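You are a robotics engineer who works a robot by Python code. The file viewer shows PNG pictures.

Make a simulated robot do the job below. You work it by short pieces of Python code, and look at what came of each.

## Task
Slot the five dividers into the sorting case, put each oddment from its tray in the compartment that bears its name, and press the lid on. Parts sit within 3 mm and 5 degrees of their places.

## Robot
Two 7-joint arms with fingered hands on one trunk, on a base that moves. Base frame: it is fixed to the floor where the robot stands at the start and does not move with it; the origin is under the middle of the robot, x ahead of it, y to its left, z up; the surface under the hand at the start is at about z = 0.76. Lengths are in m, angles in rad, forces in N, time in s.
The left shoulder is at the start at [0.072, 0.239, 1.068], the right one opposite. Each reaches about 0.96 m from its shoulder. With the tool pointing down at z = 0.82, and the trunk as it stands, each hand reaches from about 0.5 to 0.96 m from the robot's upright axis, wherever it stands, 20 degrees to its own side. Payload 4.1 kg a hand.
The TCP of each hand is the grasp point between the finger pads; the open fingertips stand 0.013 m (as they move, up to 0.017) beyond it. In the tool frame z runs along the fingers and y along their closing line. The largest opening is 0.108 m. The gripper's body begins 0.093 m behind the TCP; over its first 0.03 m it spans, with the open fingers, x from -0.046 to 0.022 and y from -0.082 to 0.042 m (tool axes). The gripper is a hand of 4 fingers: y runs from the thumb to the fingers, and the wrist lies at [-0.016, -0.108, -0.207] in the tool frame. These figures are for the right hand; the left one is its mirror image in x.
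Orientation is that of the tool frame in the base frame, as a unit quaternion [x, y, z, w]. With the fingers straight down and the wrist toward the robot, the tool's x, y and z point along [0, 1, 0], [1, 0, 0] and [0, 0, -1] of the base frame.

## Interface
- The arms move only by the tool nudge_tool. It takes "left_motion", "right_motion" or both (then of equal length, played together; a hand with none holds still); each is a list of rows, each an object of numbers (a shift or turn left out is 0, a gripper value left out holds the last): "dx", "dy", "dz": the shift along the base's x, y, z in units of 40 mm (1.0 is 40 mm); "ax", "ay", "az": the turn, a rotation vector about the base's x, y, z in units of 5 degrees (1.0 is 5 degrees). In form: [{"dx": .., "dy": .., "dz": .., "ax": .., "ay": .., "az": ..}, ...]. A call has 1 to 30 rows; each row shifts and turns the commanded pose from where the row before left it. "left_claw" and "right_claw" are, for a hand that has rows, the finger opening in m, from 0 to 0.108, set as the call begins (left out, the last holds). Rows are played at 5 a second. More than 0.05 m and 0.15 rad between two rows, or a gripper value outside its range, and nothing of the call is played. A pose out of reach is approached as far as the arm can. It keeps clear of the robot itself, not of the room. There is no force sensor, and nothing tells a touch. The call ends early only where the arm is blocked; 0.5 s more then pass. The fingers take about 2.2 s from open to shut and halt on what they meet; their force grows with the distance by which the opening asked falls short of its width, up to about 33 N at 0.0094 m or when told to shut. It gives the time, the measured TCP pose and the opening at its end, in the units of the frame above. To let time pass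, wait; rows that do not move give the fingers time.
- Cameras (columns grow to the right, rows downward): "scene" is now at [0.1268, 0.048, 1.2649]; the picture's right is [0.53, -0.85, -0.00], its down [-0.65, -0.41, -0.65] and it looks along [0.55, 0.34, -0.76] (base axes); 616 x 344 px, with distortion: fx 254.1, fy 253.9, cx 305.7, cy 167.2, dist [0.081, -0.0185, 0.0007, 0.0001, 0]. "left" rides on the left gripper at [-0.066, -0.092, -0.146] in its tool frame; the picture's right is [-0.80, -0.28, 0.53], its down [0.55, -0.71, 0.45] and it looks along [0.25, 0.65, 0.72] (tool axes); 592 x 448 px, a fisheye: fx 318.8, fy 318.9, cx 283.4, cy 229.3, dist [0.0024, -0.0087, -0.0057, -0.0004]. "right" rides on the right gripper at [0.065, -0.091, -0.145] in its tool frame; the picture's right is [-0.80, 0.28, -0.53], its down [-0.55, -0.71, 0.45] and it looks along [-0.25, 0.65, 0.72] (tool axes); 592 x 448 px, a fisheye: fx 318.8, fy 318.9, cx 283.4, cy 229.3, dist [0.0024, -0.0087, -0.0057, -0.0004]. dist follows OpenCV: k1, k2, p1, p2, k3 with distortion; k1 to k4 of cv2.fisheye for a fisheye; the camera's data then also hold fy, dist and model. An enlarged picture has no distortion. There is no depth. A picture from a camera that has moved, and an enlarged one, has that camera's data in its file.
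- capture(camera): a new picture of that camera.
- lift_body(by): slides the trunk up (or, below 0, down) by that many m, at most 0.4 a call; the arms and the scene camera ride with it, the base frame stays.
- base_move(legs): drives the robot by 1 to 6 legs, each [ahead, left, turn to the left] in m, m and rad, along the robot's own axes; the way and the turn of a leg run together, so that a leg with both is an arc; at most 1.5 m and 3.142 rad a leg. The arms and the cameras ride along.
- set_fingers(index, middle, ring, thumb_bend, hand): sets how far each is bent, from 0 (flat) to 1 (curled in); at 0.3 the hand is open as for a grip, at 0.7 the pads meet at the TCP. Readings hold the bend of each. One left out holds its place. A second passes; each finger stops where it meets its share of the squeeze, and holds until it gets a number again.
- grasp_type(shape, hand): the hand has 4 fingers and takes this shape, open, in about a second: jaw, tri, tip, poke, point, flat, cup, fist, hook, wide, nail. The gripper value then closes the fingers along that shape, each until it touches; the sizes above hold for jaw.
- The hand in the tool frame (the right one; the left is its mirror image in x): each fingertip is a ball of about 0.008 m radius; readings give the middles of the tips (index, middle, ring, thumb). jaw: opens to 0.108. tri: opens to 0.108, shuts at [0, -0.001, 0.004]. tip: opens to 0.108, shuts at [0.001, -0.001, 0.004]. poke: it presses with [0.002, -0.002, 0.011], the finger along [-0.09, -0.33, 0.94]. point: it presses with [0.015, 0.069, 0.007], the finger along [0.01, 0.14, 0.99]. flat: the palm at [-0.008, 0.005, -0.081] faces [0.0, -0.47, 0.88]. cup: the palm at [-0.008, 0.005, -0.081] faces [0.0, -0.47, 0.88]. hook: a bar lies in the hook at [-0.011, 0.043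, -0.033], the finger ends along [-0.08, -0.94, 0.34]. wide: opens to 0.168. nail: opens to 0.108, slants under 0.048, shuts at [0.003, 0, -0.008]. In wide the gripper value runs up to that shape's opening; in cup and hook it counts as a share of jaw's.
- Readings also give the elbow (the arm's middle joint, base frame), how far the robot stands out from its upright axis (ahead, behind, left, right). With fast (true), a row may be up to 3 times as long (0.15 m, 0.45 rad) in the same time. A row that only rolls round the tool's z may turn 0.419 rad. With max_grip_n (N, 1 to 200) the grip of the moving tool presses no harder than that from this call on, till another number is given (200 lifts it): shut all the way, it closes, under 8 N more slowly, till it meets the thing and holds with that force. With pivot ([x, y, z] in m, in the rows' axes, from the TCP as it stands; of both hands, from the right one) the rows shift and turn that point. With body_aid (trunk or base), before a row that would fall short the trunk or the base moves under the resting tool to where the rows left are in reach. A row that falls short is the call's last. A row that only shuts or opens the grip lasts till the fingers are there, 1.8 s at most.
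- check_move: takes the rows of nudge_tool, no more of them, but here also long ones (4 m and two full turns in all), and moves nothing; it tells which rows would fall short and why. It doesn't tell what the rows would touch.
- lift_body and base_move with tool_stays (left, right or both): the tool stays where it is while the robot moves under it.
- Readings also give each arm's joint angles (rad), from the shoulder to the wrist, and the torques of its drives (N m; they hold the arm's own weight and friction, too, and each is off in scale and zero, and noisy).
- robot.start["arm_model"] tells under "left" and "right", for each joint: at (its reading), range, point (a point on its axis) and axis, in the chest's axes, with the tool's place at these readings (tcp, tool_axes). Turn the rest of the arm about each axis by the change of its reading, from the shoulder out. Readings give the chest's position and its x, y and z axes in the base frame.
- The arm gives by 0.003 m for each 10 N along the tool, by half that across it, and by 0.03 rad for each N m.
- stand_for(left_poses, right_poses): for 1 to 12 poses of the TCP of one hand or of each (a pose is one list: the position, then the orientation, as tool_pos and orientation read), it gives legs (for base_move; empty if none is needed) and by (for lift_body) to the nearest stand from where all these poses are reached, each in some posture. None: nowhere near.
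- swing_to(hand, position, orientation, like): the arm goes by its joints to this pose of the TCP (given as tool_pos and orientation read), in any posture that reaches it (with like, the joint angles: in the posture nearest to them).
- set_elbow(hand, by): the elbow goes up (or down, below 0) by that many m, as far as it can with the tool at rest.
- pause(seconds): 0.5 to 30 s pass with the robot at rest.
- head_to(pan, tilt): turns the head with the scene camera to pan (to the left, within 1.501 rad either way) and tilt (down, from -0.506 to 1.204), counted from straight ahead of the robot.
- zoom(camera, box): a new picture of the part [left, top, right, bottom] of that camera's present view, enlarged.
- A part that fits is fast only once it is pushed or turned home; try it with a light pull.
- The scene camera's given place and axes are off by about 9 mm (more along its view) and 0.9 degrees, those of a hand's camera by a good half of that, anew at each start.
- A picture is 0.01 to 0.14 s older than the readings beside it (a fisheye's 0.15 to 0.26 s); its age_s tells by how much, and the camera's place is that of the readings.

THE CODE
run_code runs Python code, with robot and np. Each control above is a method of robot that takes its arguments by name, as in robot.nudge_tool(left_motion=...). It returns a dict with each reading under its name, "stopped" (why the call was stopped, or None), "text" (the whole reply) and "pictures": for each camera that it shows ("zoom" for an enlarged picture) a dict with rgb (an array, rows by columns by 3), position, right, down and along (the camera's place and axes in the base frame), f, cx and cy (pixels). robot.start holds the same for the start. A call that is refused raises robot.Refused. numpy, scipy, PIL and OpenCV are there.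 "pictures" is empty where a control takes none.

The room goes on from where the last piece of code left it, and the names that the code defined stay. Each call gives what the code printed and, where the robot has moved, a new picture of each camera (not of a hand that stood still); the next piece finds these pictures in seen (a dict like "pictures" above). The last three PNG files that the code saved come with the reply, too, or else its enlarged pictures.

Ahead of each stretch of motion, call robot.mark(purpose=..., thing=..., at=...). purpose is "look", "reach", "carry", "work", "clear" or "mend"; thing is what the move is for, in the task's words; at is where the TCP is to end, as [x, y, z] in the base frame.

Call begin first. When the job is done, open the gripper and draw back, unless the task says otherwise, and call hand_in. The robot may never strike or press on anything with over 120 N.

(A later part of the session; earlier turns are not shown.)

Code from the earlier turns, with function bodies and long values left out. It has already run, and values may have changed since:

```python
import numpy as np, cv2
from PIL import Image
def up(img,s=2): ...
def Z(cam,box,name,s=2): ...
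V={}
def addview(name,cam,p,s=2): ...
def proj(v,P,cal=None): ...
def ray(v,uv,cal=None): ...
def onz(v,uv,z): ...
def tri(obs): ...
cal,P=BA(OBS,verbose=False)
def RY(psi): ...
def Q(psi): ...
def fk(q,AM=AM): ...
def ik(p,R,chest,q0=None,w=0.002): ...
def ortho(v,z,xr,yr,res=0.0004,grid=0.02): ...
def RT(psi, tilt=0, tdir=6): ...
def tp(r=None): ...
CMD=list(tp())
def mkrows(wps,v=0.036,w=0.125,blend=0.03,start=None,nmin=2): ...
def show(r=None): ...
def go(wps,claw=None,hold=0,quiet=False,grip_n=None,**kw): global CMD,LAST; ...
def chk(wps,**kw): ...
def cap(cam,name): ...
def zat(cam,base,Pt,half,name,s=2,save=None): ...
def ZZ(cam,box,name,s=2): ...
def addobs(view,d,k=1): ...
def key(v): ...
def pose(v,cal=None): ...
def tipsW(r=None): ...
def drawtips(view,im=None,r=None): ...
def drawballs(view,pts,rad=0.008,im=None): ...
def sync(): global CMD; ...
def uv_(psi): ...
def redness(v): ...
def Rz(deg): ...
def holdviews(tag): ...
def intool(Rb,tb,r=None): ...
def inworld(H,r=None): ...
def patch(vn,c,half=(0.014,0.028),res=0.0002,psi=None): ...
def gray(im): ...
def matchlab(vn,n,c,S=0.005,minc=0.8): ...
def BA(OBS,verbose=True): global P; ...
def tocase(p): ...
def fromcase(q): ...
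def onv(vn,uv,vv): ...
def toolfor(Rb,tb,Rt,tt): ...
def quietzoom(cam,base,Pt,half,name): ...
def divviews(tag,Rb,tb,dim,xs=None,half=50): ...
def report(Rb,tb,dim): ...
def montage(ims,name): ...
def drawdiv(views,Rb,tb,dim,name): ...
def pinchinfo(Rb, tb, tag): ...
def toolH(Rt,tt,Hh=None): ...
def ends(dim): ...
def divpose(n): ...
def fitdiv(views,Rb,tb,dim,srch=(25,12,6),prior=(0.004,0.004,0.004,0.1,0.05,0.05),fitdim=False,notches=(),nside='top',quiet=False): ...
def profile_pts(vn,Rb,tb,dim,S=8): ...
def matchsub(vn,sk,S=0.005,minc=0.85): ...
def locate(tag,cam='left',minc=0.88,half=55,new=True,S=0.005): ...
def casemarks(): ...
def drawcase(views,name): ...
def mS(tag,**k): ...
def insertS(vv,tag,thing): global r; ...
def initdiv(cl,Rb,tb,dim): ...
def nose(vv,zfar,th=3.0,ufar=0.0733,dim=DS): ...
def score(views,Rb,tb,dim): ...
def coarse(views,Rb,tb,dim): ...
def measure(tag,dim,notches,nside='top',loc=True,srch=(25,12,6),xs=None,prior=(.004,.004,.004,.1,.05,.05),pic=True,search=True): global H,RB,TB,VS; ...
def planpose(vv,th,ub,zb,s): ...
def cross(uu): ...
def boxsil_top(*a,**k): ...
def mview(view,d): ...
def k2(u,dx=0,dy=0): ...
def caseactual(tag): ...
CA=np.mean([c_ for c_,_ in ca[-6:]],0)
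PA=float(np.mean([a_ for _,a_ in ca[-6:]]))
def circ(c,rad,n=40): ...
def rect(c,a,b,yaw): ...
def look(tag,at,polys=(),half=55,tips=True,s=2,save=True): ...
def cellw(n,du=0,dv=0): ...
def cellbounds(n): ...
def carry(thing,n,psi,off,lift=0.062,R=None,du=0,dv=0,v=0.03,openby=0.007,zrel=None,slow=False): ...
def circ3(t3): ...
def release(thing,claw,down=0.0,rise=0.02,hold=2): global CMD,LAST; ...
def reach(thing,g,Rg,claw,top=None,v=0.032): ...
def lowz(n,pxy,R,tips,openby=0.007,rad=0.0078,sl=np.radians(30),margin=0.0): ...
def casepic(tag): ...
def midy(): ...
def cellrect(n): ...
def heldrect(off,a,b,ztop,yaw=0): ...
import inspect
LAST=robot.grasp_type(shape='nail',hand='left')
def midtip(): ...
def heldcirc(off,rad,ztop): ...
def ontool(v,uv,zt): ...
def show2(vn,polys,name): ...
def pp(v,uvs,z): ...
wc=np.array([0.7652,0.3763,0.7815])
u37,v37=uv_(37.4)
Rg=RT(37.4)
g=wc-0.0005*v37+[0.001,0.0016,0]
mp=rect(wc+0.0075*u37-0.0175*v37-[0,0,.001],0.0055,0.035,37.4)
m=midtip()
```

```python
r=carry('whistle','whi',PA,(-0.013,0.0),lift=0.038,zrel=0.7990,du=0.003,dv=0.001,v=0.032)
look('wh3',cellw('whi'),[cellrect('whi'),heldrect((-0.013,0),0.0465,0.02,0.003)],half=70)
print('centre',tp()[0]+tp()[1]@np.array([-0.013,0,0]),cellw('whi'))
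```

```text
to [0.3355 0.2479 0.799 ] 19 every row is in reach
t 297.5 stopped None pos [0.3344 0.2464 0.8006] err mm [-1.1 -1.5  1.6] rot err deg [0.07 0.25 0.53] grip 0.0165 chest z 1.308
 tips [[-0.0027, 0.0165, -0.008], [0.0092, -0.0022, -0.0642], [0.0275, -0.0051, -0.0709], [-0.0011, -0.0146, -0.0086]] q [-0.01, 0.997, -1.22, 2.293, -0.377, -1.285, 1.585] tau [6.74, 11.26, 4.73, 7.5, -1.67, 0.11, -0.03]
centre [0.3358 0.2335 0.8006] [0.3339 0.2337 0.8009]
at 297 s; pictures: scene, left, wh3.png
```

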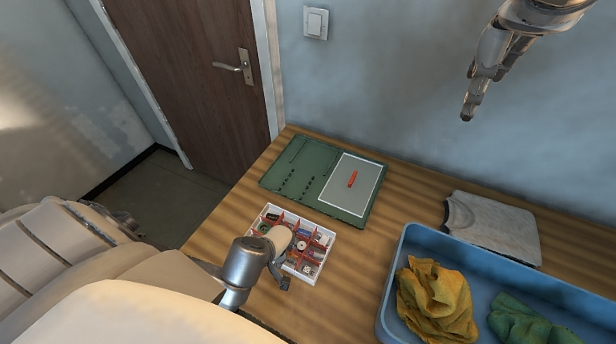

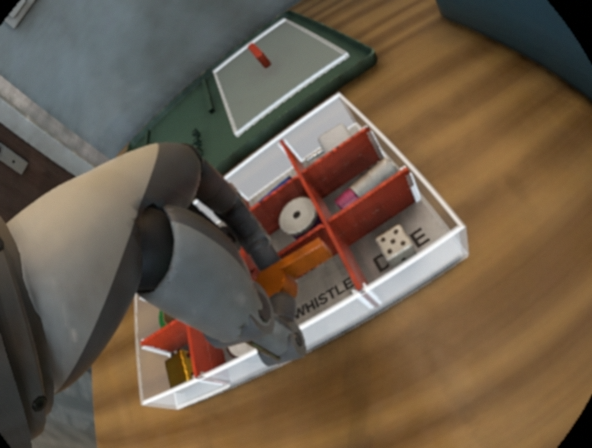

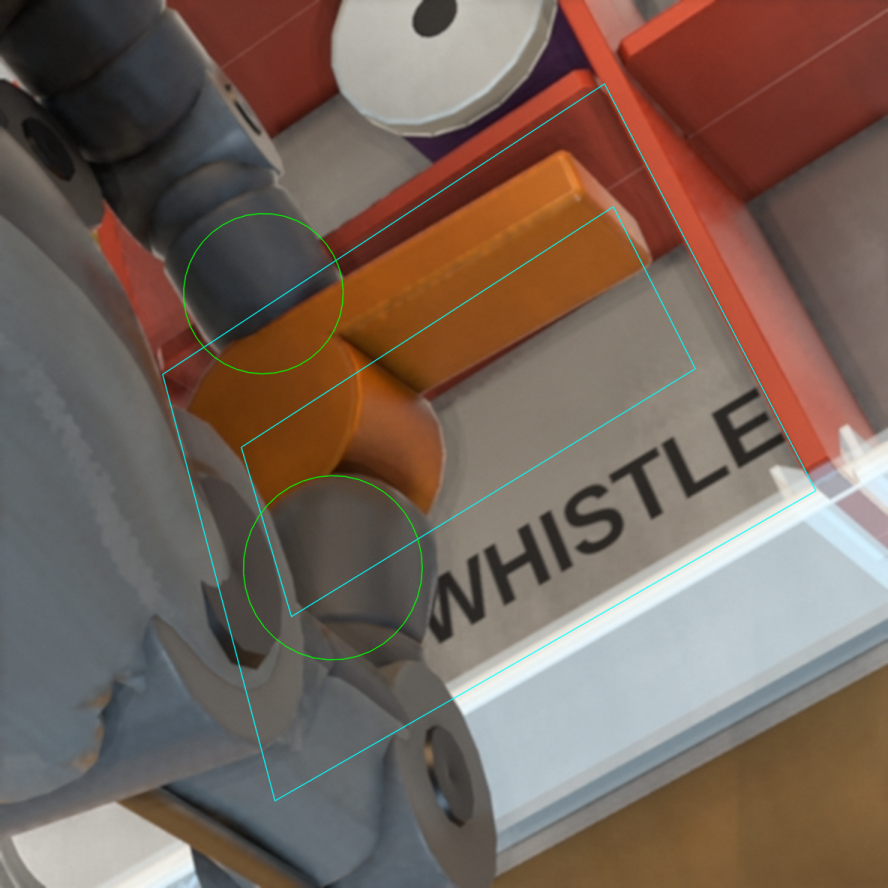

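```python
release('whistle',0.026,down=0.0,rise=0.034)
look('wh4',cellw('whi')+np.array([0.02,0,-.02]),half=110,tips=False)
show()
ZZ('scene',[232,195,342,290],'sc_all')
```

```text
released, opening 0.0256
t 299.8 stopped None pos [0.3329 0.246  0.8351] err mm [-2.6 -1.9  2.1] rot err deg [0.07 0.25 0.53] grip 0.0256 chest z 1.3081
 tips [[-0.0017, 0.0198, -0.0078], [0.0088, -0.0037, -0.052], [0.0268, -0.008, -0.0602], [-0.0004, -0.0216, -0.0089]] q [0.007, 1.033, -1.215, 2.398, -0.344, -1.358, 1.562] tau [6.45, 10.49, 4.49, 7.18, -1.71, 0.13, -0.06]
at 300 s; pictures: scene, left, wh4.png, sc_all.png
```

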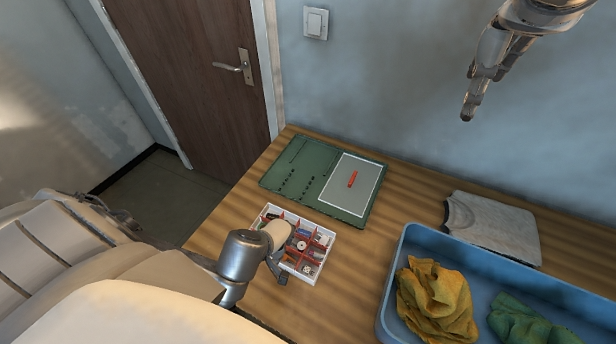

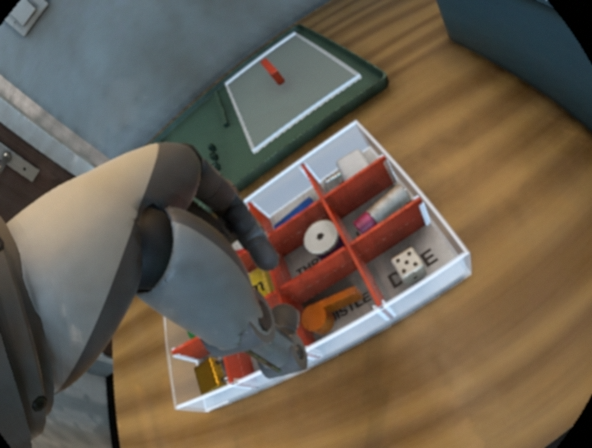

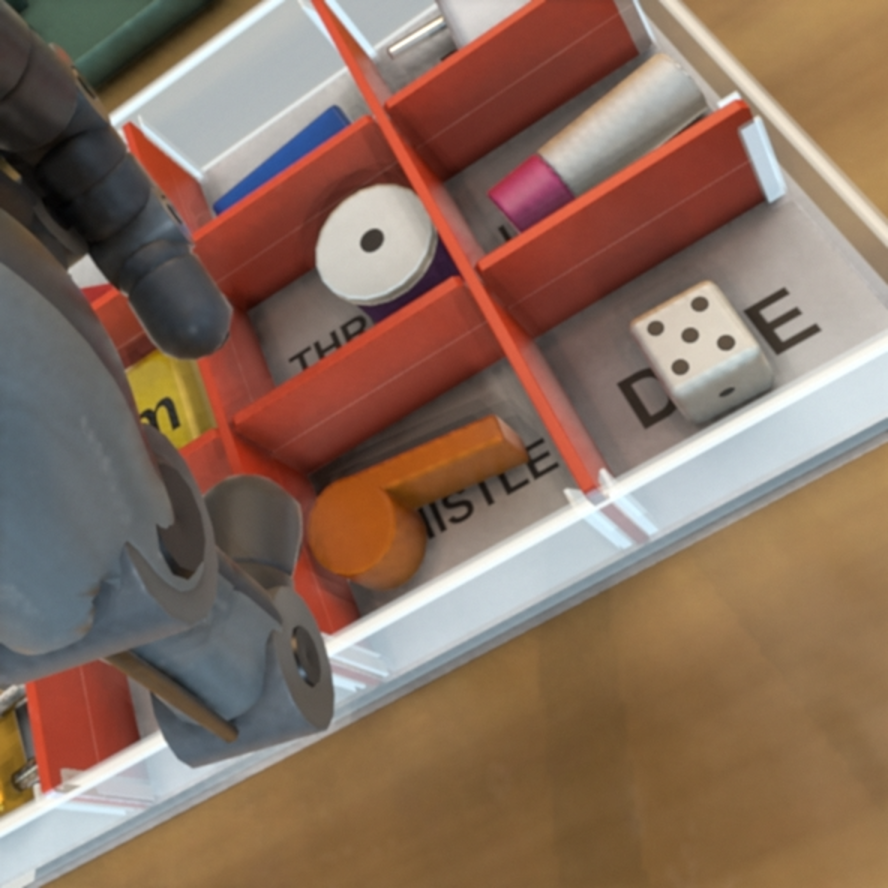

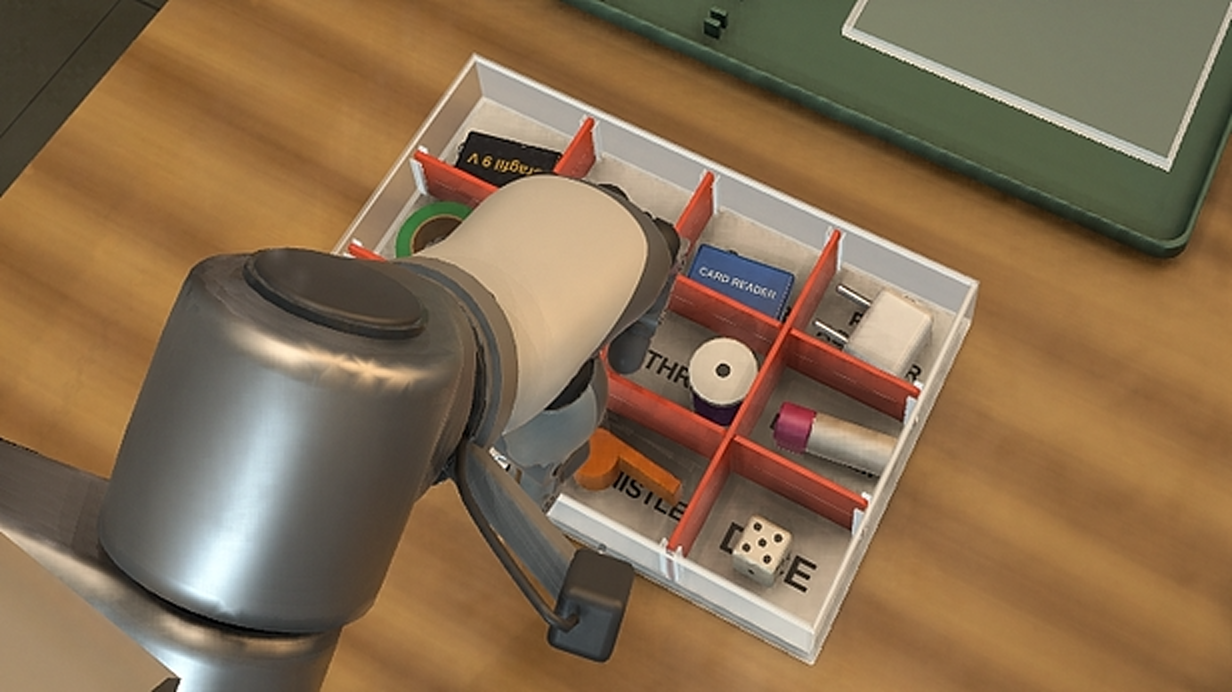

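```python
Image.fromarray(up(V['pl1c']['rgb'])).save('a.png')
Image.fromarray(up(V['ta2h']['rgb'])).save('b.png')
hc=np.array([0.6998,0.2068,0.79])
for psi in (-84,96):
    wp=[(np.r_[hc[:2],0.85],RT(psi)),(hc,None)]
    rows,_=mkrows(wp,v=0.04); print(psi,len(rows),robot.check_move(left_motion=rows)['text'].split('\n')[0])
print([ (j['range']) for j in robot.start['arm_model']['left']['joints']] if 'joints' in robot.start['arm_model']['left'] else robot.start['arm_model']['left'])
```

```text
-84 16 every row is in reach
96 17 every row is in reach
{'at': [0.07453, 1.3741, 0.5969, 2.36579, 1.45246, -1.70431, 0.69534], 'range': [[-1.15192, 2.96706], [-0.40143, 2.56563], [-2.56563, 2.56563], [0.03491, 2.51327], [-2.86234, 2.86234], [-2.00713, 2.00713], [-3.00197, 3.00197]], 'point': [[0.0665, 0.1637, 0.0008], [0.0681, 0.2373, 0.001], [0.0723, 0.35, -0.0211], [0.1067, 0.6157, -0.0533], [0.1806, 0.5722, 0.016], [0.3316, 0.4793, 0.1684], [0.365, 0.4794, 0.1246]], 'axis': [[0.001, -0.9548, -0.2972], [0.997, -0.0222, 0.0744], [-0.0361, -0.9807, 0.1922], [0.6172, -0.1732, -0.7675], [-0.5246, 0.6364, -0.5655], [-0.5093, -0.7669, -0.3905], [-0.6063, -0.0022, 0.7952]], 'slides': [False, False, False, False, False, False, False], 'tcp': [0.441, 0.4637, -0.038], 'tool_axes': [[-0.0001, 1.0, 0.0027], [1.0, 0.0001, 0.0056], [0.0056, 0.0027, -1.0]]}
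at 300 s; pictures: scene, a.png, b.png
```

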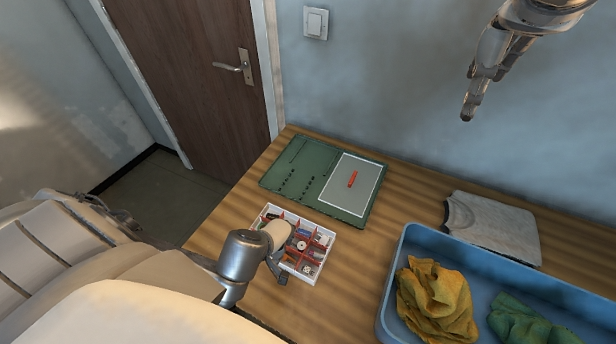

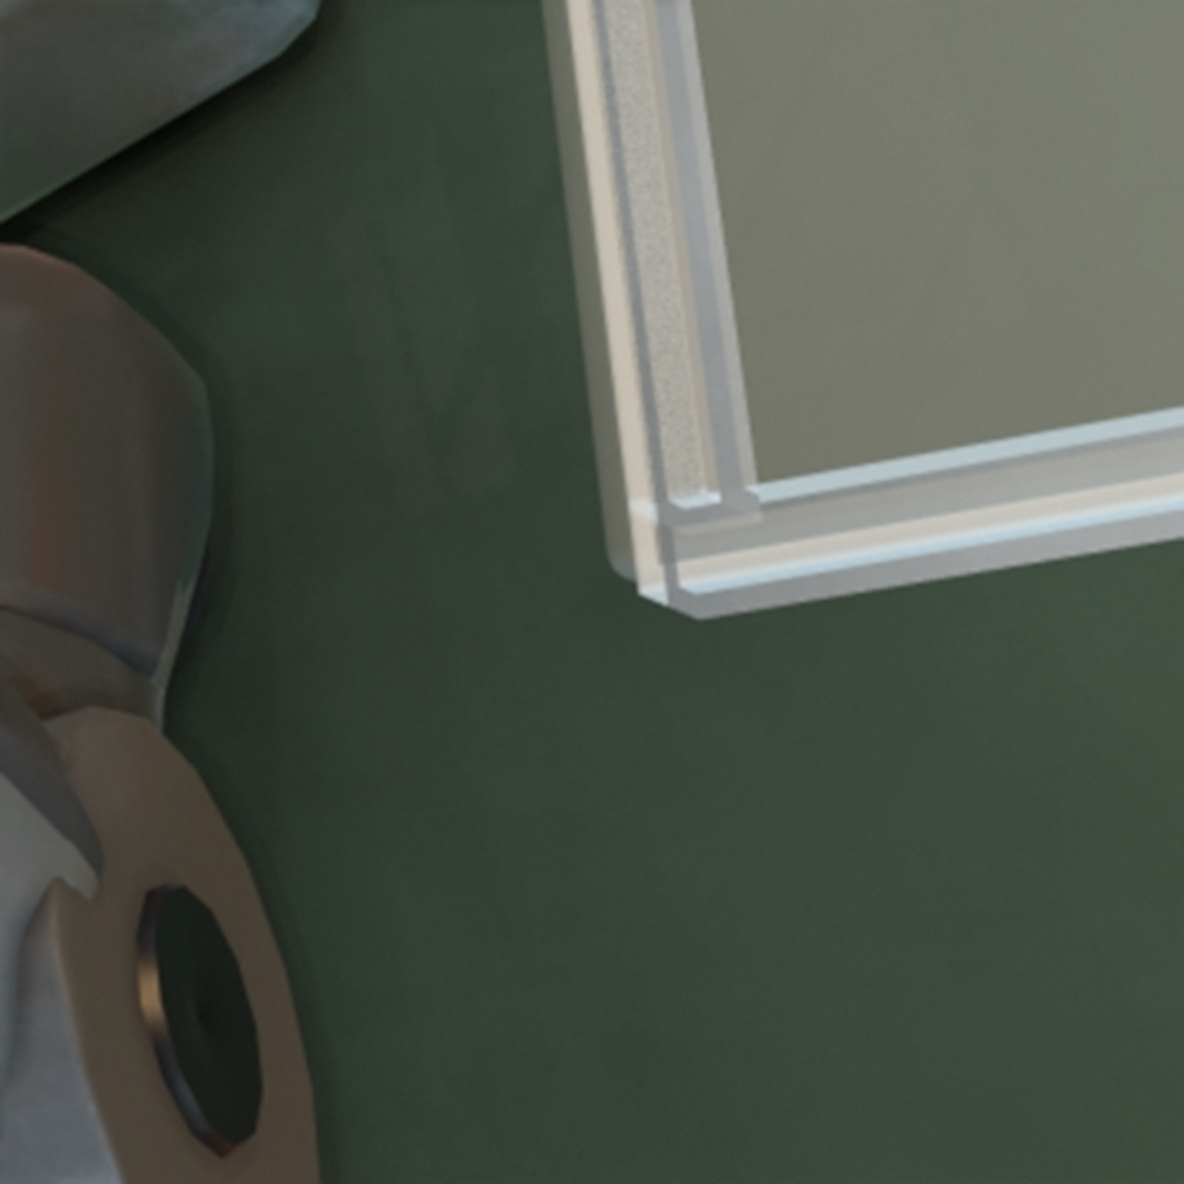

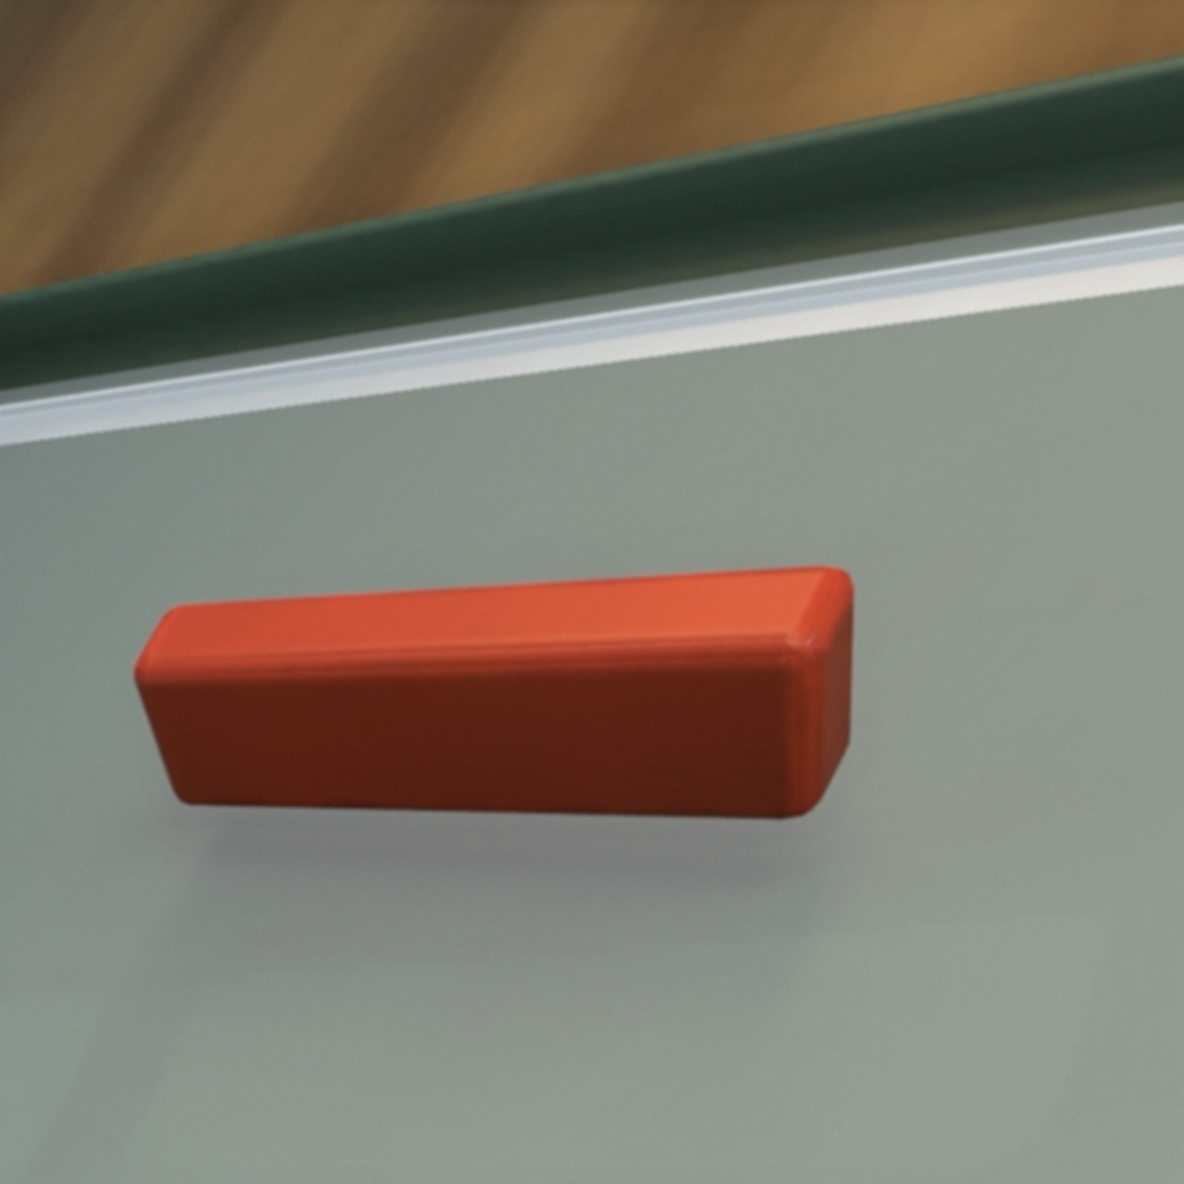

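```python
from scipy.optimize import least_squares
from scipy.ndimage import map_coordinates
def silpts(v,thr=None):
    """sub-pixel outline of the largest red blob, in 2x pixel coordinates"""
    rgb=V[v]['rgb'].astype(float); red=(rgb[...,0]-rgb[...,1])/(rgb[...,0]+rgb[...,1]+10)
    big=cv2.resize(red,None,fx=2,fy=2,interpolation=cv2.INTER_CUBIC)
    m=(big>(thr or 0.2)).astype(np.uint8); cs,_=cv2.findContours(m,cv2.RETR_EXTERNAL,cv2.CHAIN_APPROX_NONE)
    c=max(cs,key=cv2.contourArea)[:,0,:].astype(float); return c[::6]
def rbox(dim,r):
    L,T_,Hh=dim; pts=[]
    th=np.linspace(0,np.pi/2,5)
    for sx in (-1,1):
        for sy in (-1,1):
            for sz in (-1,1):
                c=np.array([sx*(L/2-r),sy*(T_/2-r),-Hh/2+sz*(Hh/2-r)])
                for a in th:
                    for b in th: pts.append(c+r*np.array([sx*np.cos(a)*np.cos(b),sy*np.sin(a)*np.cos(b),sz*np.sin(b)]))
    return np.array(pts)
def hull_res(vn,W,c):
    u=proj(vn,W).astype(np.float32); h=cv2.convexHull(u)[:,0,:].astype(float)
    e=np.roll(h,-1,0)-h; ln=np.linalg.norm(e,axis=1); ok=ln>1e-3; n=np.c_[e[ok,1],-e[ok,0]]/ln[ok,None]; h=h[ok]
    n*=np.sign(((h-h.mean(0))*n).sum(1))[:,None]
    return (c@n.T-(h*n).sum(1)).max(1)
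hv=['b1handle','cr2handle','pl1h','ta2h']; SP={v:silpts(v) for v in hv}
def res(x):
    W=rbox(x[4:7],x[7])@Rz(x[3]).T+x[:3]; r=[]
    for i,v in enumerate(hv): r.append(hull_res(v,W+x[8+3*i:11+3*i],SP[v])/2)
    return np.concatenate(r+[x[8:]/0.001*5])
x0=np.r_[0.6998,0.2068,0.796,6,0.066,0.010,0.02,0.002,np.zeros(12)]
s=least_squares(res,x0,x_scale=np.r_[[.001]*3,1,[.001]*16],diff_step=None,loss='soft_l1',jac=lambda x:np.array([(res(x+d)-res(x-d))/(2*d.sum()) for d in np.diag(np.r_[[5e-5]*3,.05,[5e-5]*16])]).T)
print(np.round(s.x[:8],4),np.round(s.x[8:]*1000,1),np.median(np.abs(s.fun)))
HX=s.x.copy()
print('lid centre from corners',np.mean([P[k] for k in ('lidfl','lidfr','lidnl','lidnr')],0))
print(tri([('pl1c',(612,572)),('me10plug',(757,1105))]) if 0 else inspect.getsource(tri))
```

```text
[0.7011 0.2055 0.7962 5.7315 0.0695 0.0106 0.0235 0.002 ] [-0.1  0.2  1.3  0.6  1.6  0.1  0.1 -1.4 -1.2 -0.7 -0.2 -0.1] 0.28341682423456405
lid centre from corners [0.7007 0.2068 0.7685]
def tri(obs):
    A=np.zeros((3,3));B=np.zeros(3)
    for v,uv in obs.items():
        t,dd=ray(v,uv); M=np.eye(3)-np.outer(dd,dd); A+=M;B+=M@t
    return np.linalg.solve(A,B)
at 300 s; pictures: none, as the robot has not moved
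```

```python
print('spool top in tray',P['spool'])
hc=np.array([0.7011,0.2060,0.7962])
robot.mark(purpose='reach',thing='lid',at=[0.7011,0.206,0.7865])
LAST=robot.grasp_type(shape='tri',hand='left')
Rg=RT(-84.3); g=np.r_[hc[:2]+[0.0008,0.0015],0.7885]
wp=[(np.r_[g[:2],0.842],Rg),(g,None)]
chk(wp,v=0.034,w=0.13,blend=0.02)
go(wp,v=0.034,w=0.13,blend=0.02,claw=0.034,grip_n=12)
look('ld1',hc-[0,0,0.012],[rect(hc,0.070,0.010,5.73),rect(hc-[0,0,.0235],0.070,0.010,5.73)],half=95)
print(tipsW())
```

```text
spool top in tray [0.5494 0.2169 0.7918]
16 every row is in reach
left fingertips at the last pose, as now bent (base frame): [[0.697, 0.144, 0.786], [0.716, 0.15, 0.785], [0.726, 0.216, 0.85], [0.701, 0.266, 0.788]]
t 305.2 stopped None pos [0.7005 0.2059 0.7903] err mm [-1.4 -1.6  1.8] rot err deg [-0.23  0.1   0.26] grip 0.0346 chest z 1.3085
 tips [[-0.0091, 0.0252, 0.0047], [0.0086, 0.0244, 0.0043], [0.0268, -0.008, -0.0602], [0.0021, -0.0248, 0.003]] q [1.288, 0.555, -2.478, 0.831, 0.482, 0.785, 0.927] tau [35.16, 9.37, 4.48, -4.42, 0.71, 0.77, 0.03]
[[0.6941 0.1799 0.7857]
 [0.7116 0.1825 0.7861]
 [0.7264 0.2169 0.8504]
 [0.7    0.2308 0.7872]]
at 305 s; pictures: scene, left, ld1.png
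```

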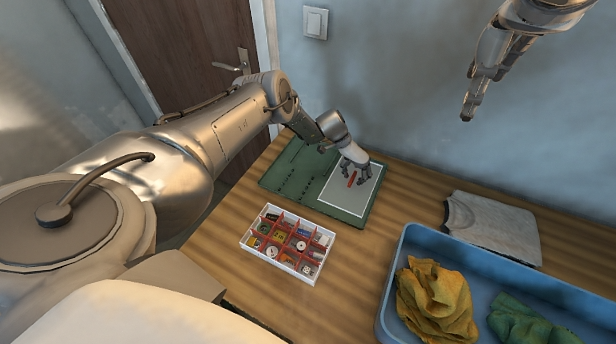

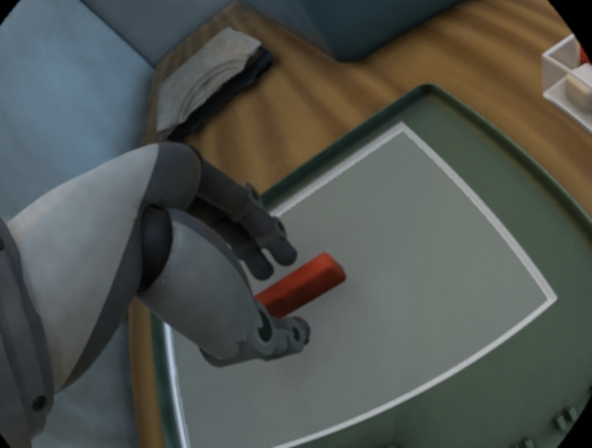

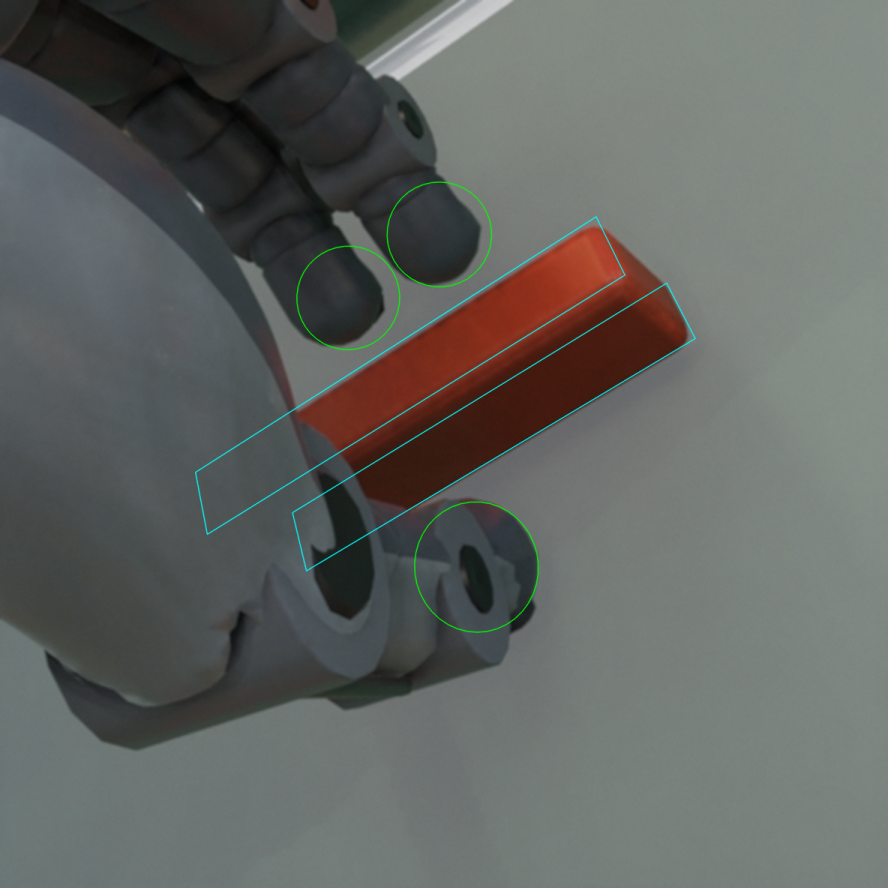

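```python
uL,vL=uv_(5.73); LCn=np.array([0.7011,0.2058,0.7647])
def lidpt(a,b,z=0): return LCn+a*uL+b*vL+[0,0,z]
for nm,(a,b) in dict(nl=(-0.127,0.082),nr=(-0.127,-0.082),ml=(-0.03,0.082),mr=(0.0,-0.082)).items():
    quietzoom('left','ld1',lidpt(a,b,0.003),25,'ld1'+nm)
ims=[]
for nm in ('nl','nr','ml','mr'):
    im=V['ld1'+nm]['rgb'].copy()
    for z,col in ((0,(0,255,0)),(0.008,(255,255,0))):
        pl=np.concatenate([np.linspace(lidpt(*a,z),lidpt(*b,z),60) for a,b in (((0.05,0.082),(-0.127,0.082)),((-0.127,0.082),(-0.127,-0.082)),((-0.127,-0.082),(0.05,-0.082)))])
        u=(proj('ld1'+nm,pl)+.5)/2-.5
        for q in u:
            if np.abs(q).max()<3000: cv2.circle(im,tuple(np.round(q*16).astype(int)),24,col,-1,cv2.LINE_AA,4)
    ims.append(im)
montage(ims,'m1.png')
ZZ('scene',[232,195,342,290],'sc_all2')
```

```text
at 305 s; pictures: m1.png, sc_all2.png
```

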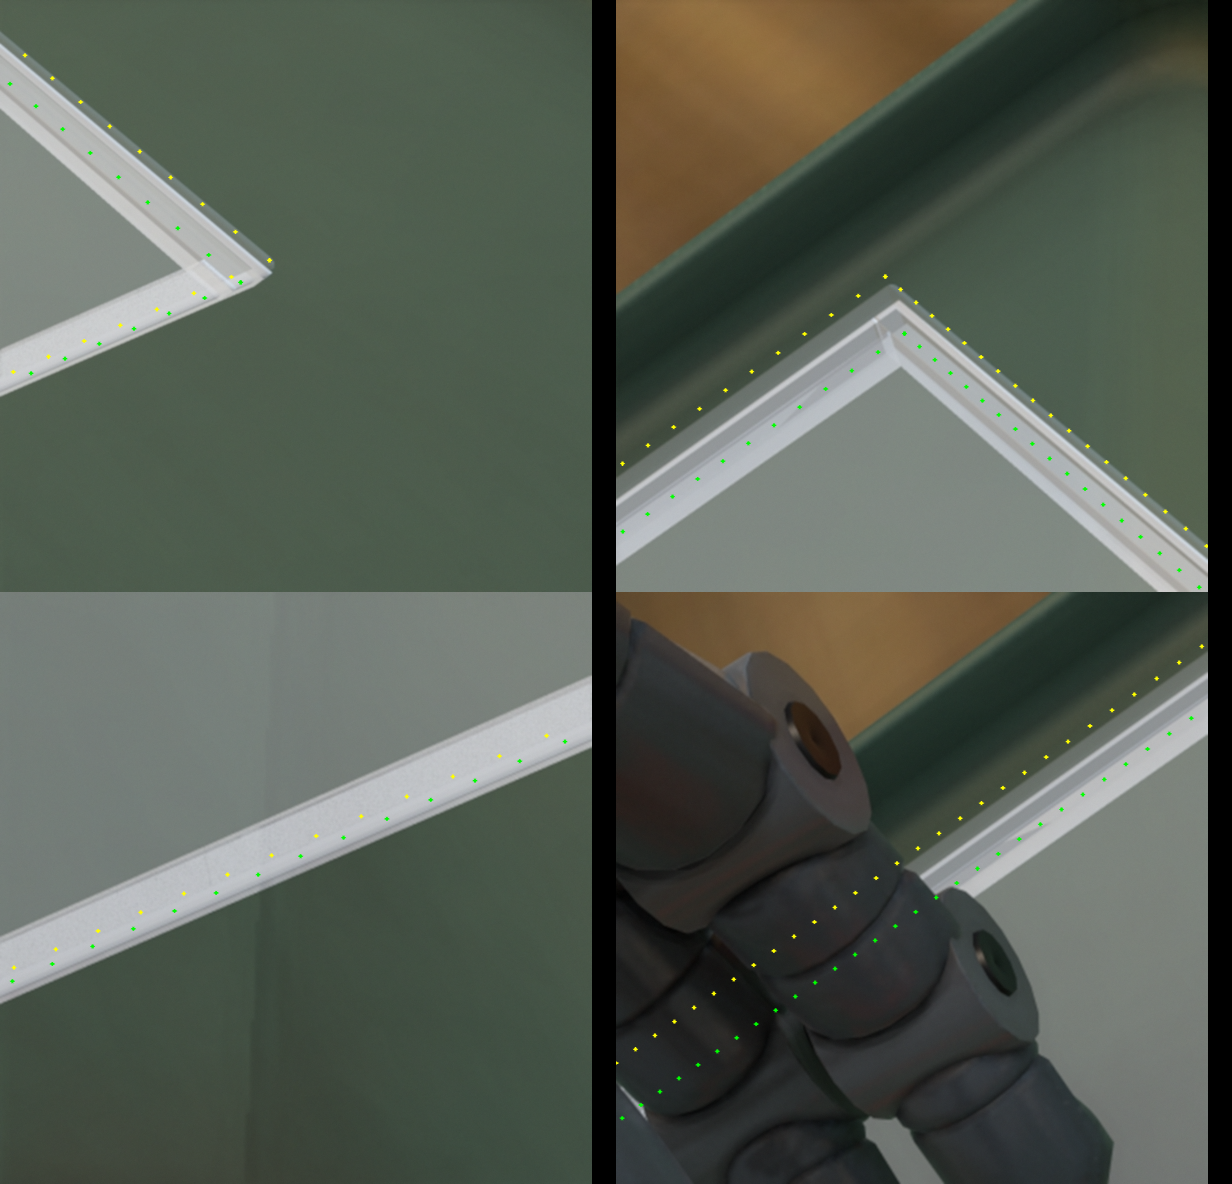

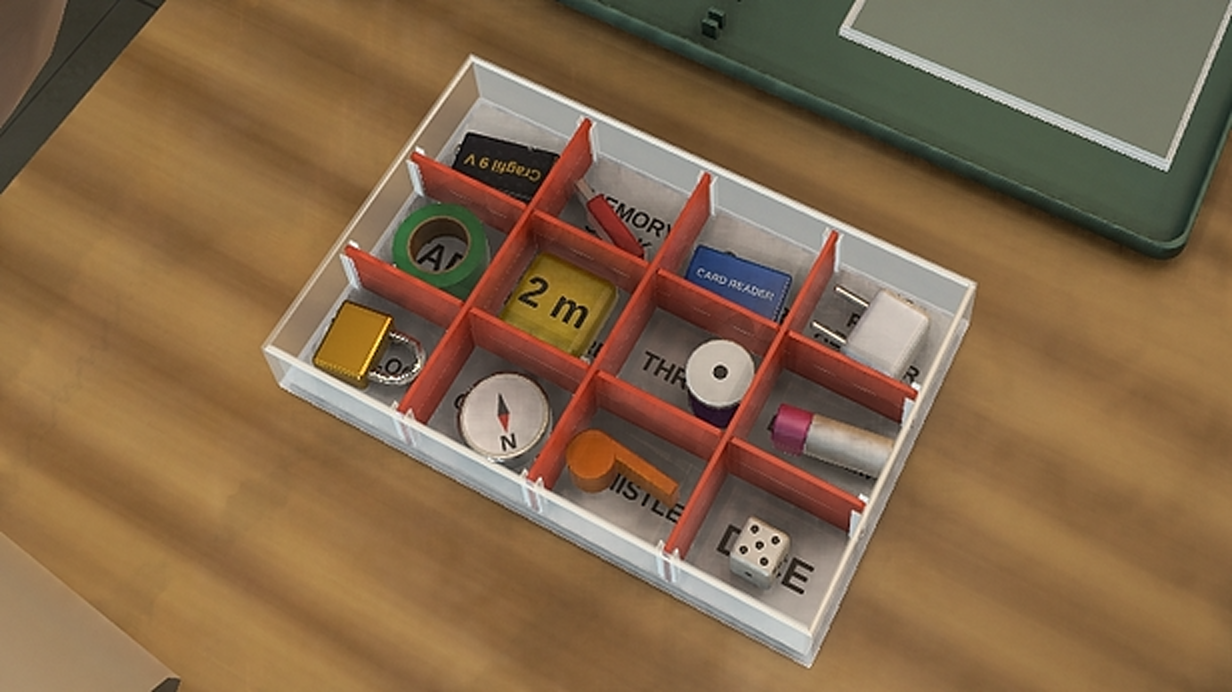

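```python
print('nl',onz('ld1nl',k2(np.array([274,266])),0.7727),'nr',onz('ld1nr',k2(np.array([275,283])),0.7727))
REF1=LAST
go([(CMD[0]+[0.0006,0.0004,-0.003],None)],nmin=1,claw=0.0,hold=4,grip_n=12)
cap('left','ld2'); REF2=LAST
def lidviews(tag,T=None):
    out=[]
    for nm,(a,b) in dict(nl=(-0.127,0.082),nr=(-0.127,-0.082),ml=(-0.03,0.082),hd=(-0.02,0.0)).items():
        q=lidpt(a,b,0.003 if nm!='hd' else 0.02); q=q if T is None else T(q)
        out.append(quietzoom('left',tag,q,25 if nm!='hd' else 45,tag+nm))
    return out
def lidoverlay(vs,name,T=None,extra=()):
    ims=[]
    for vn in vs:
        im=V[vn]['rgb'].copy(); L_=[]
        for z,col in ((0,(0,255,0)),(0.008,(255,255,0))):
            L_.append((np.concatenate([np.linspace(lidpt(*a,z),lidpt(*b,z),60) for a,b in (((0.05,0.082),(-0.127,0.082)),((-0.127,0.082),(-0.127,-0.082)),((-0.127,-0.082),(0.05,-0.082)))]),col))
        L_.append((np.vstack([rect(hc,0.07,0.01,5.73),rect(hc-[0,0,.0235],0.07,0.01,5.73)]),(0,255,255)))
        L_=[(np.array([T(q) for q in pl]) if T else pl,col) for pl,col in L_]+list(extra)
        for pl,col in L_:
            for q in (proj(vn,pl)+.5)/2-.5:
                if np.abs(q).max()<3000: cv2.circle(im,tuple(np.round(q*16).astype(int)),24,col,-1,cv2.LINE_AA,4)
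        ims.append(im)
    montage(ims,name)
vs=lidviews('ld2'); lidoverlay(vs,'m1.png')
```

```text
nl [0.5666 0.2752 0.7727] nr [0.5829 0.1129 0.7727]
t 306.6 stopped None pos [0.7005 0.2053 0.7878] err mm [-2.  -2.6  2.3] rot err deg [-0.23  0.1   0.26] grip 0.009 chest z 1.3075
 tips [[-0.0083, 0.0115, 0.0041], [0.009, 0.0097, 0.0049], [0.0268, -0.008, -0.0602], [-0.0001, -0.0165, 0.0032]] q [1.271, 0.555, -2.452, 0.806, 0.445, 0.792, 0.946] tau [33.75, 10.5, 4.24, -4.03, 0.54, 0.58, -0.05]
at 307 s; pictures: scene, left, m1.png
```

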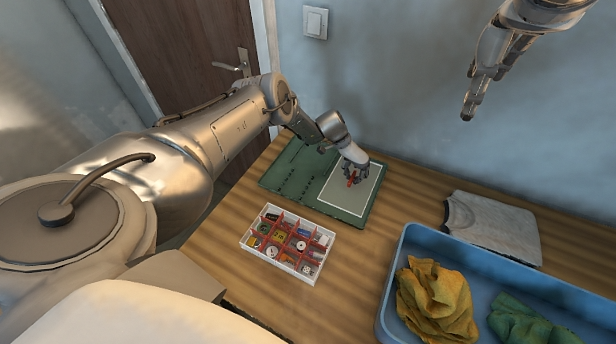

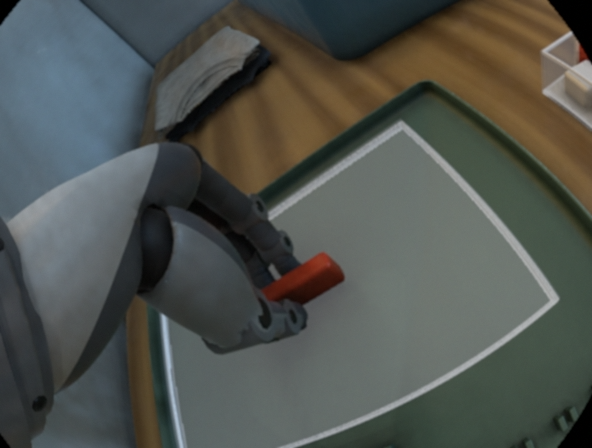

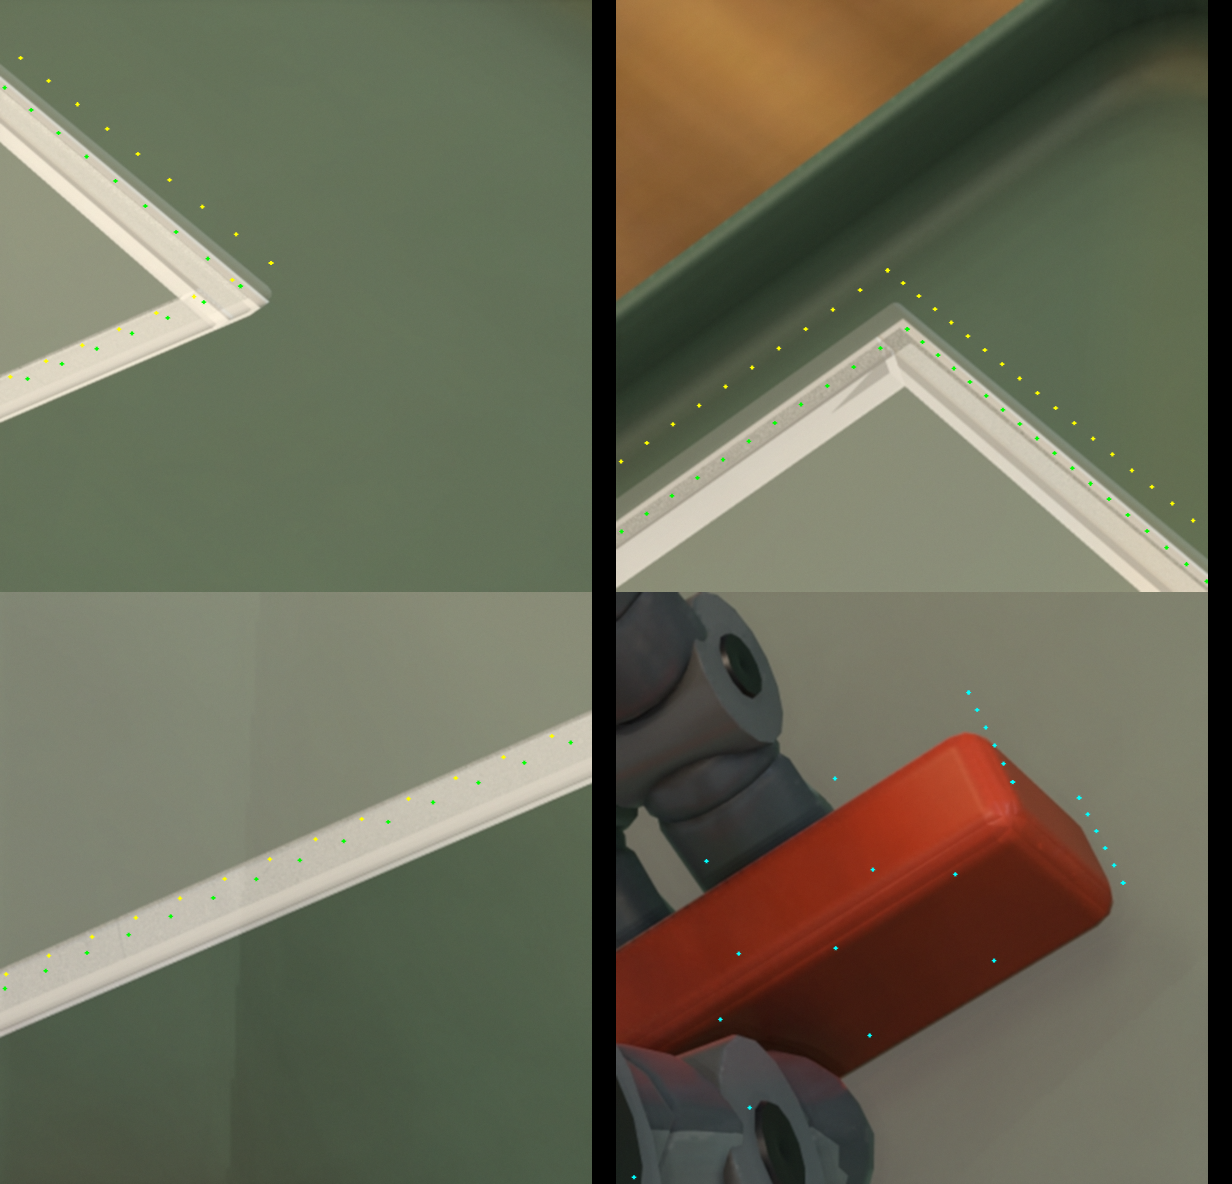

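```python
robot.mark(purpose='carry',thing='lid',at=[float(CA[0]),float(CA[1]),0.818])
p2_,R2_=tp(REF2)
def T_hand(q):   # a lid point of the first reference, carried along with the hand
    p,R=tp(); return p+R@(R2_.T@(np.array(q)+[0.0006,0.0036,0]-p2_))
go([(CMD[0]+[0,0,0.03],None)],v=0.011)
cap('left','ld3'); vs=lidviews('ld3',T_hand); lidoverlay(vs,'m1.png',T_hand)
```

```text
t 308.2 stopped None pos [0.7017 0.2075 0.8164] err mm [-0.8 -0.4  0.9] rot err deg [-0.23  0.1   0.26] grip 0.0061 chest z 1.308
 tips [[-0.0103, 0.0092, 0.0034], [0.0092, 0.0093, 0.004], [0.0272, -0.0035, -0.0714], [0.0001, -0.014, 0.0029]] q [1.283, 0.635, -2.302, 0.867, 0.229, 0.768, 1.056] tau [35.73, 9.44, 6.31, -4.07, 0.91, 1.0, 0.05]
at 308 s; pictures: scene, left, m1.png
```

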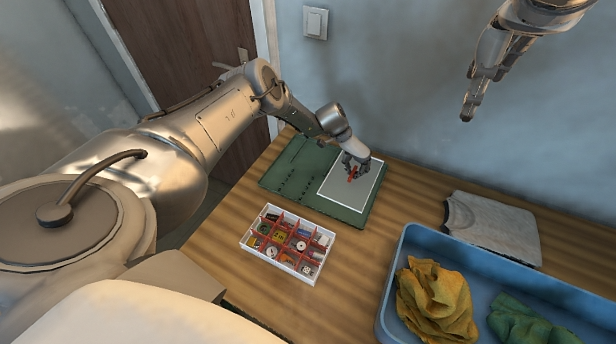

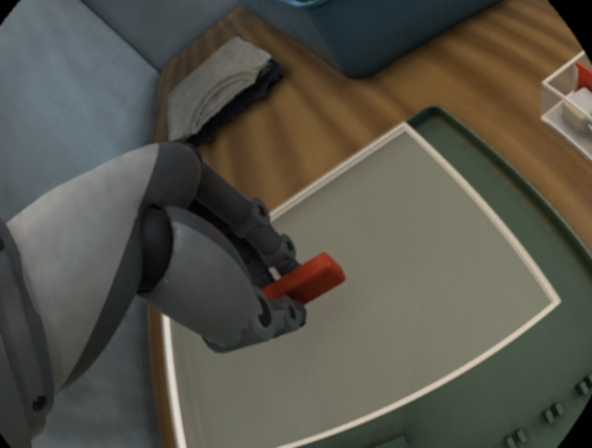

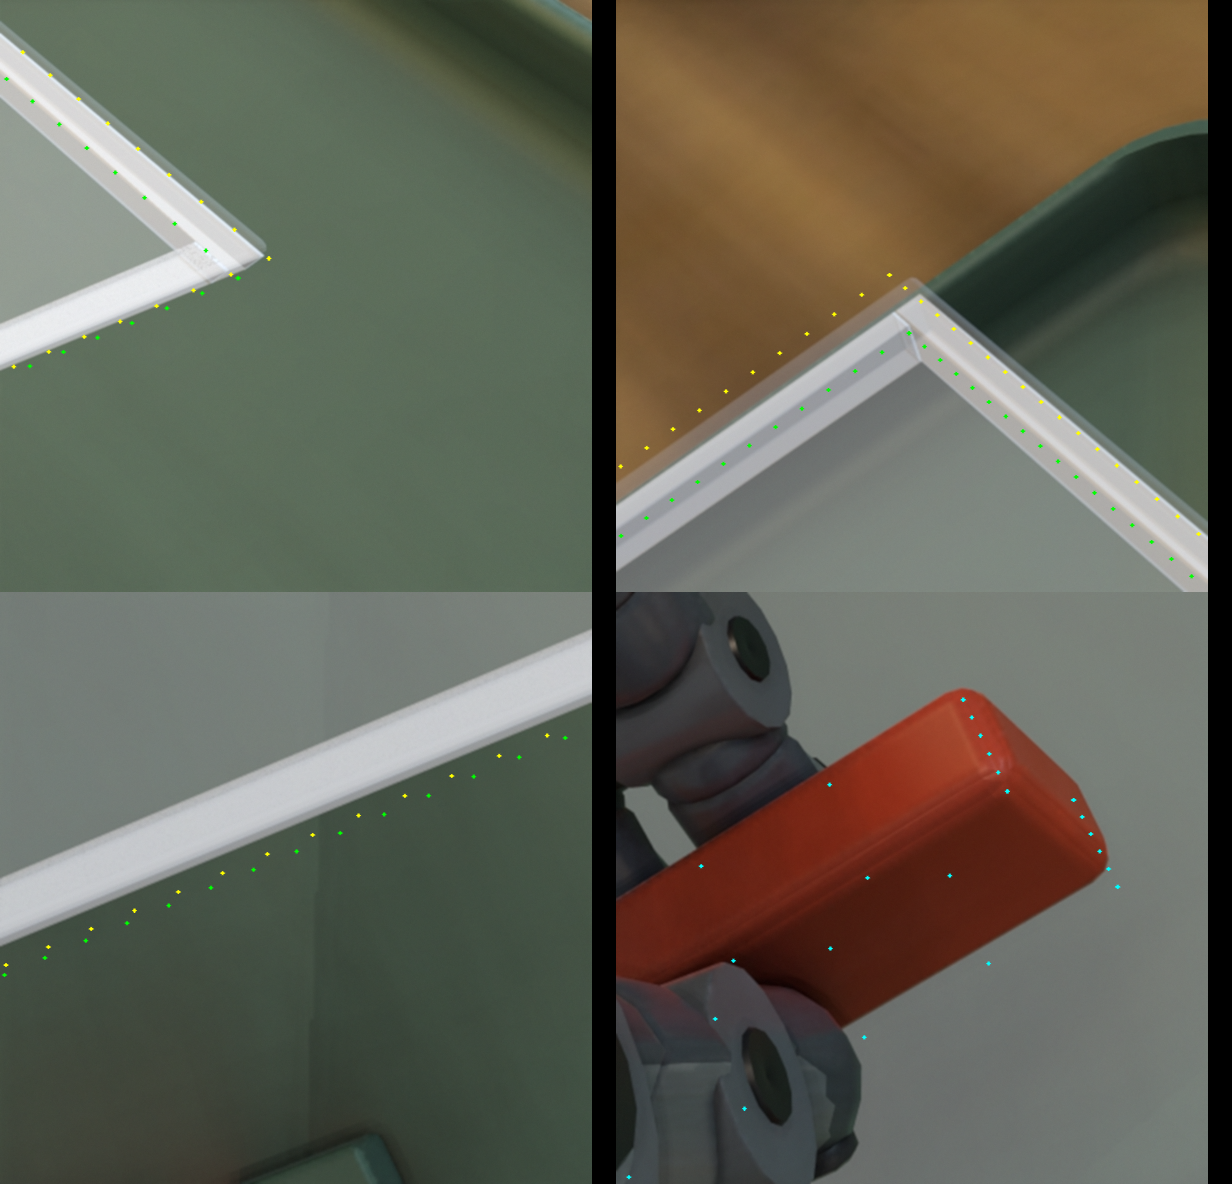

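```python
LC0=np.array([0.7007,0.2068,0.7647]); RL0=Rz(5.75)     # lid frame: middle of the skirt's lower rim, x along its length
def px1(vn,W): return (proj(vn,W)+.5)/V[vn]['s']-.5
def sidepts():
    a,b=0.1245,0.0795; S=[]
    for y in np.linspace(-0.07,0.07,22): S.append(([-a,y,0.004],[0,1,0],'N'))
    for x in np.linspace(-0.115,0.035,24): S.append(([x,b,0.004],[1,0,0],'L'))
    for x in np.linspace(-0.115,-0.01,20): S.append(([x,-b,0.004],[1,0,0],'R'))
    for y in np.linspace(0.0,0.06,20): S.append(([a,y,0.004],[0,1,0],'F'))
    return S
def ridge(vn,W,dW,S=7):
    g=V[vn]['rgb'].astype(float).min(2); u=px1(vn,W[None])[0]; t=px1(vn,(W+dW*0.002)[None])[0]-u; t/=np.linalg.norm(t); n=np.array([-t[1],t[0]])
    ts=np.arange(-S-5,S+5.1,.25); pr=0
    for k in (-1,0,1):
        q=u+ts[:,None]*n+k*t
        if q.min()<1 or q[:,0].max()>590 or q[:,1].max()>446: return None
        pr=pr+map_coordinates(g,[q[:,1],q[:,0]],order=1)/3
    k=np.argmax(np.where(np.abs(ts)<=S,pr,0)); lo=pr[:k+1][-40:].min(); hi=pr[k:][:40].min()
    if pr[k]-max(lo,hi)<25: return None
    i=k; 
    while i>0 and pr[i]>(pr[k]+lo)/2: i-=1
    j=k
    while j<len(ts)-1 and pr[j]>(pr[k]+hi)/2: j+=1
    if i==0 or j==len(ts)-1: return None
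    ti=np.interp((pr[k]+lo)/2,pr[i:i+2],ts[i:i+2]); tj=np.interp(-(pr[k]+hi)/2,-pr[j-1:j+1],ts[j-1:j+1])
    return u+(ti+tj)/2*n,n,tj-ti
LM=[]
for q,d_,sd in sidepts():
    r=ridge('ld1',LC0+RL0@q,RL0@d_)
    if r is None or r[2]>9: continue
    W=onz('ld1',(r[0]+.5)*V['ld1']['s']-.5,LC0[2]+0.004); LM.append((RL0.T@(W-LC0),np.array(d_,float),sd))
for sd in 'NLRF':
    a=np.array([m[0] for m in LM if m[2]==sd]); k=0 if sd in 'NF' else 1
    print(sd,len(a),np.round(a[:,k]*1000,1))
```

```text
N 21 [-125.3 -125.4 -125.3 -125.4 -125.3 -125.4 -125.3 -125.3 -125.4 -125.3 -125.3 -125.4 -125.4 -125.4 -125.3 -125.4 -125.4 -125.3 -125.4 -125.4 -125.4]
L 21 [80.2 80.2 80.2 80.2 80.2 80.2 80.2 80.2 80.2 80.2 80.2 80.2 80.2 80.2 80.2 80.2 80.2 80.2 80.2 80.2 80.2]
R 20 [-80.8 -80.7 -80.8 -80.7 -80.7 -80.7 -80.7 -80.6 -80.7 -80.7 -80.7 -80.8 -80.8 -80.8 -80.8 -80.8 -80.8 -80.7 -80.9 -80.8]
F 19 [126.9 127.1 127.7 127.7 127.7 127.7 127.8 127.8 127.8 127.9 127.8 127.7 127.7 127.6 127.6 127.6 127.7 127.7 127.7]
at 308 s; pictures: none, as the robot has not moved
```

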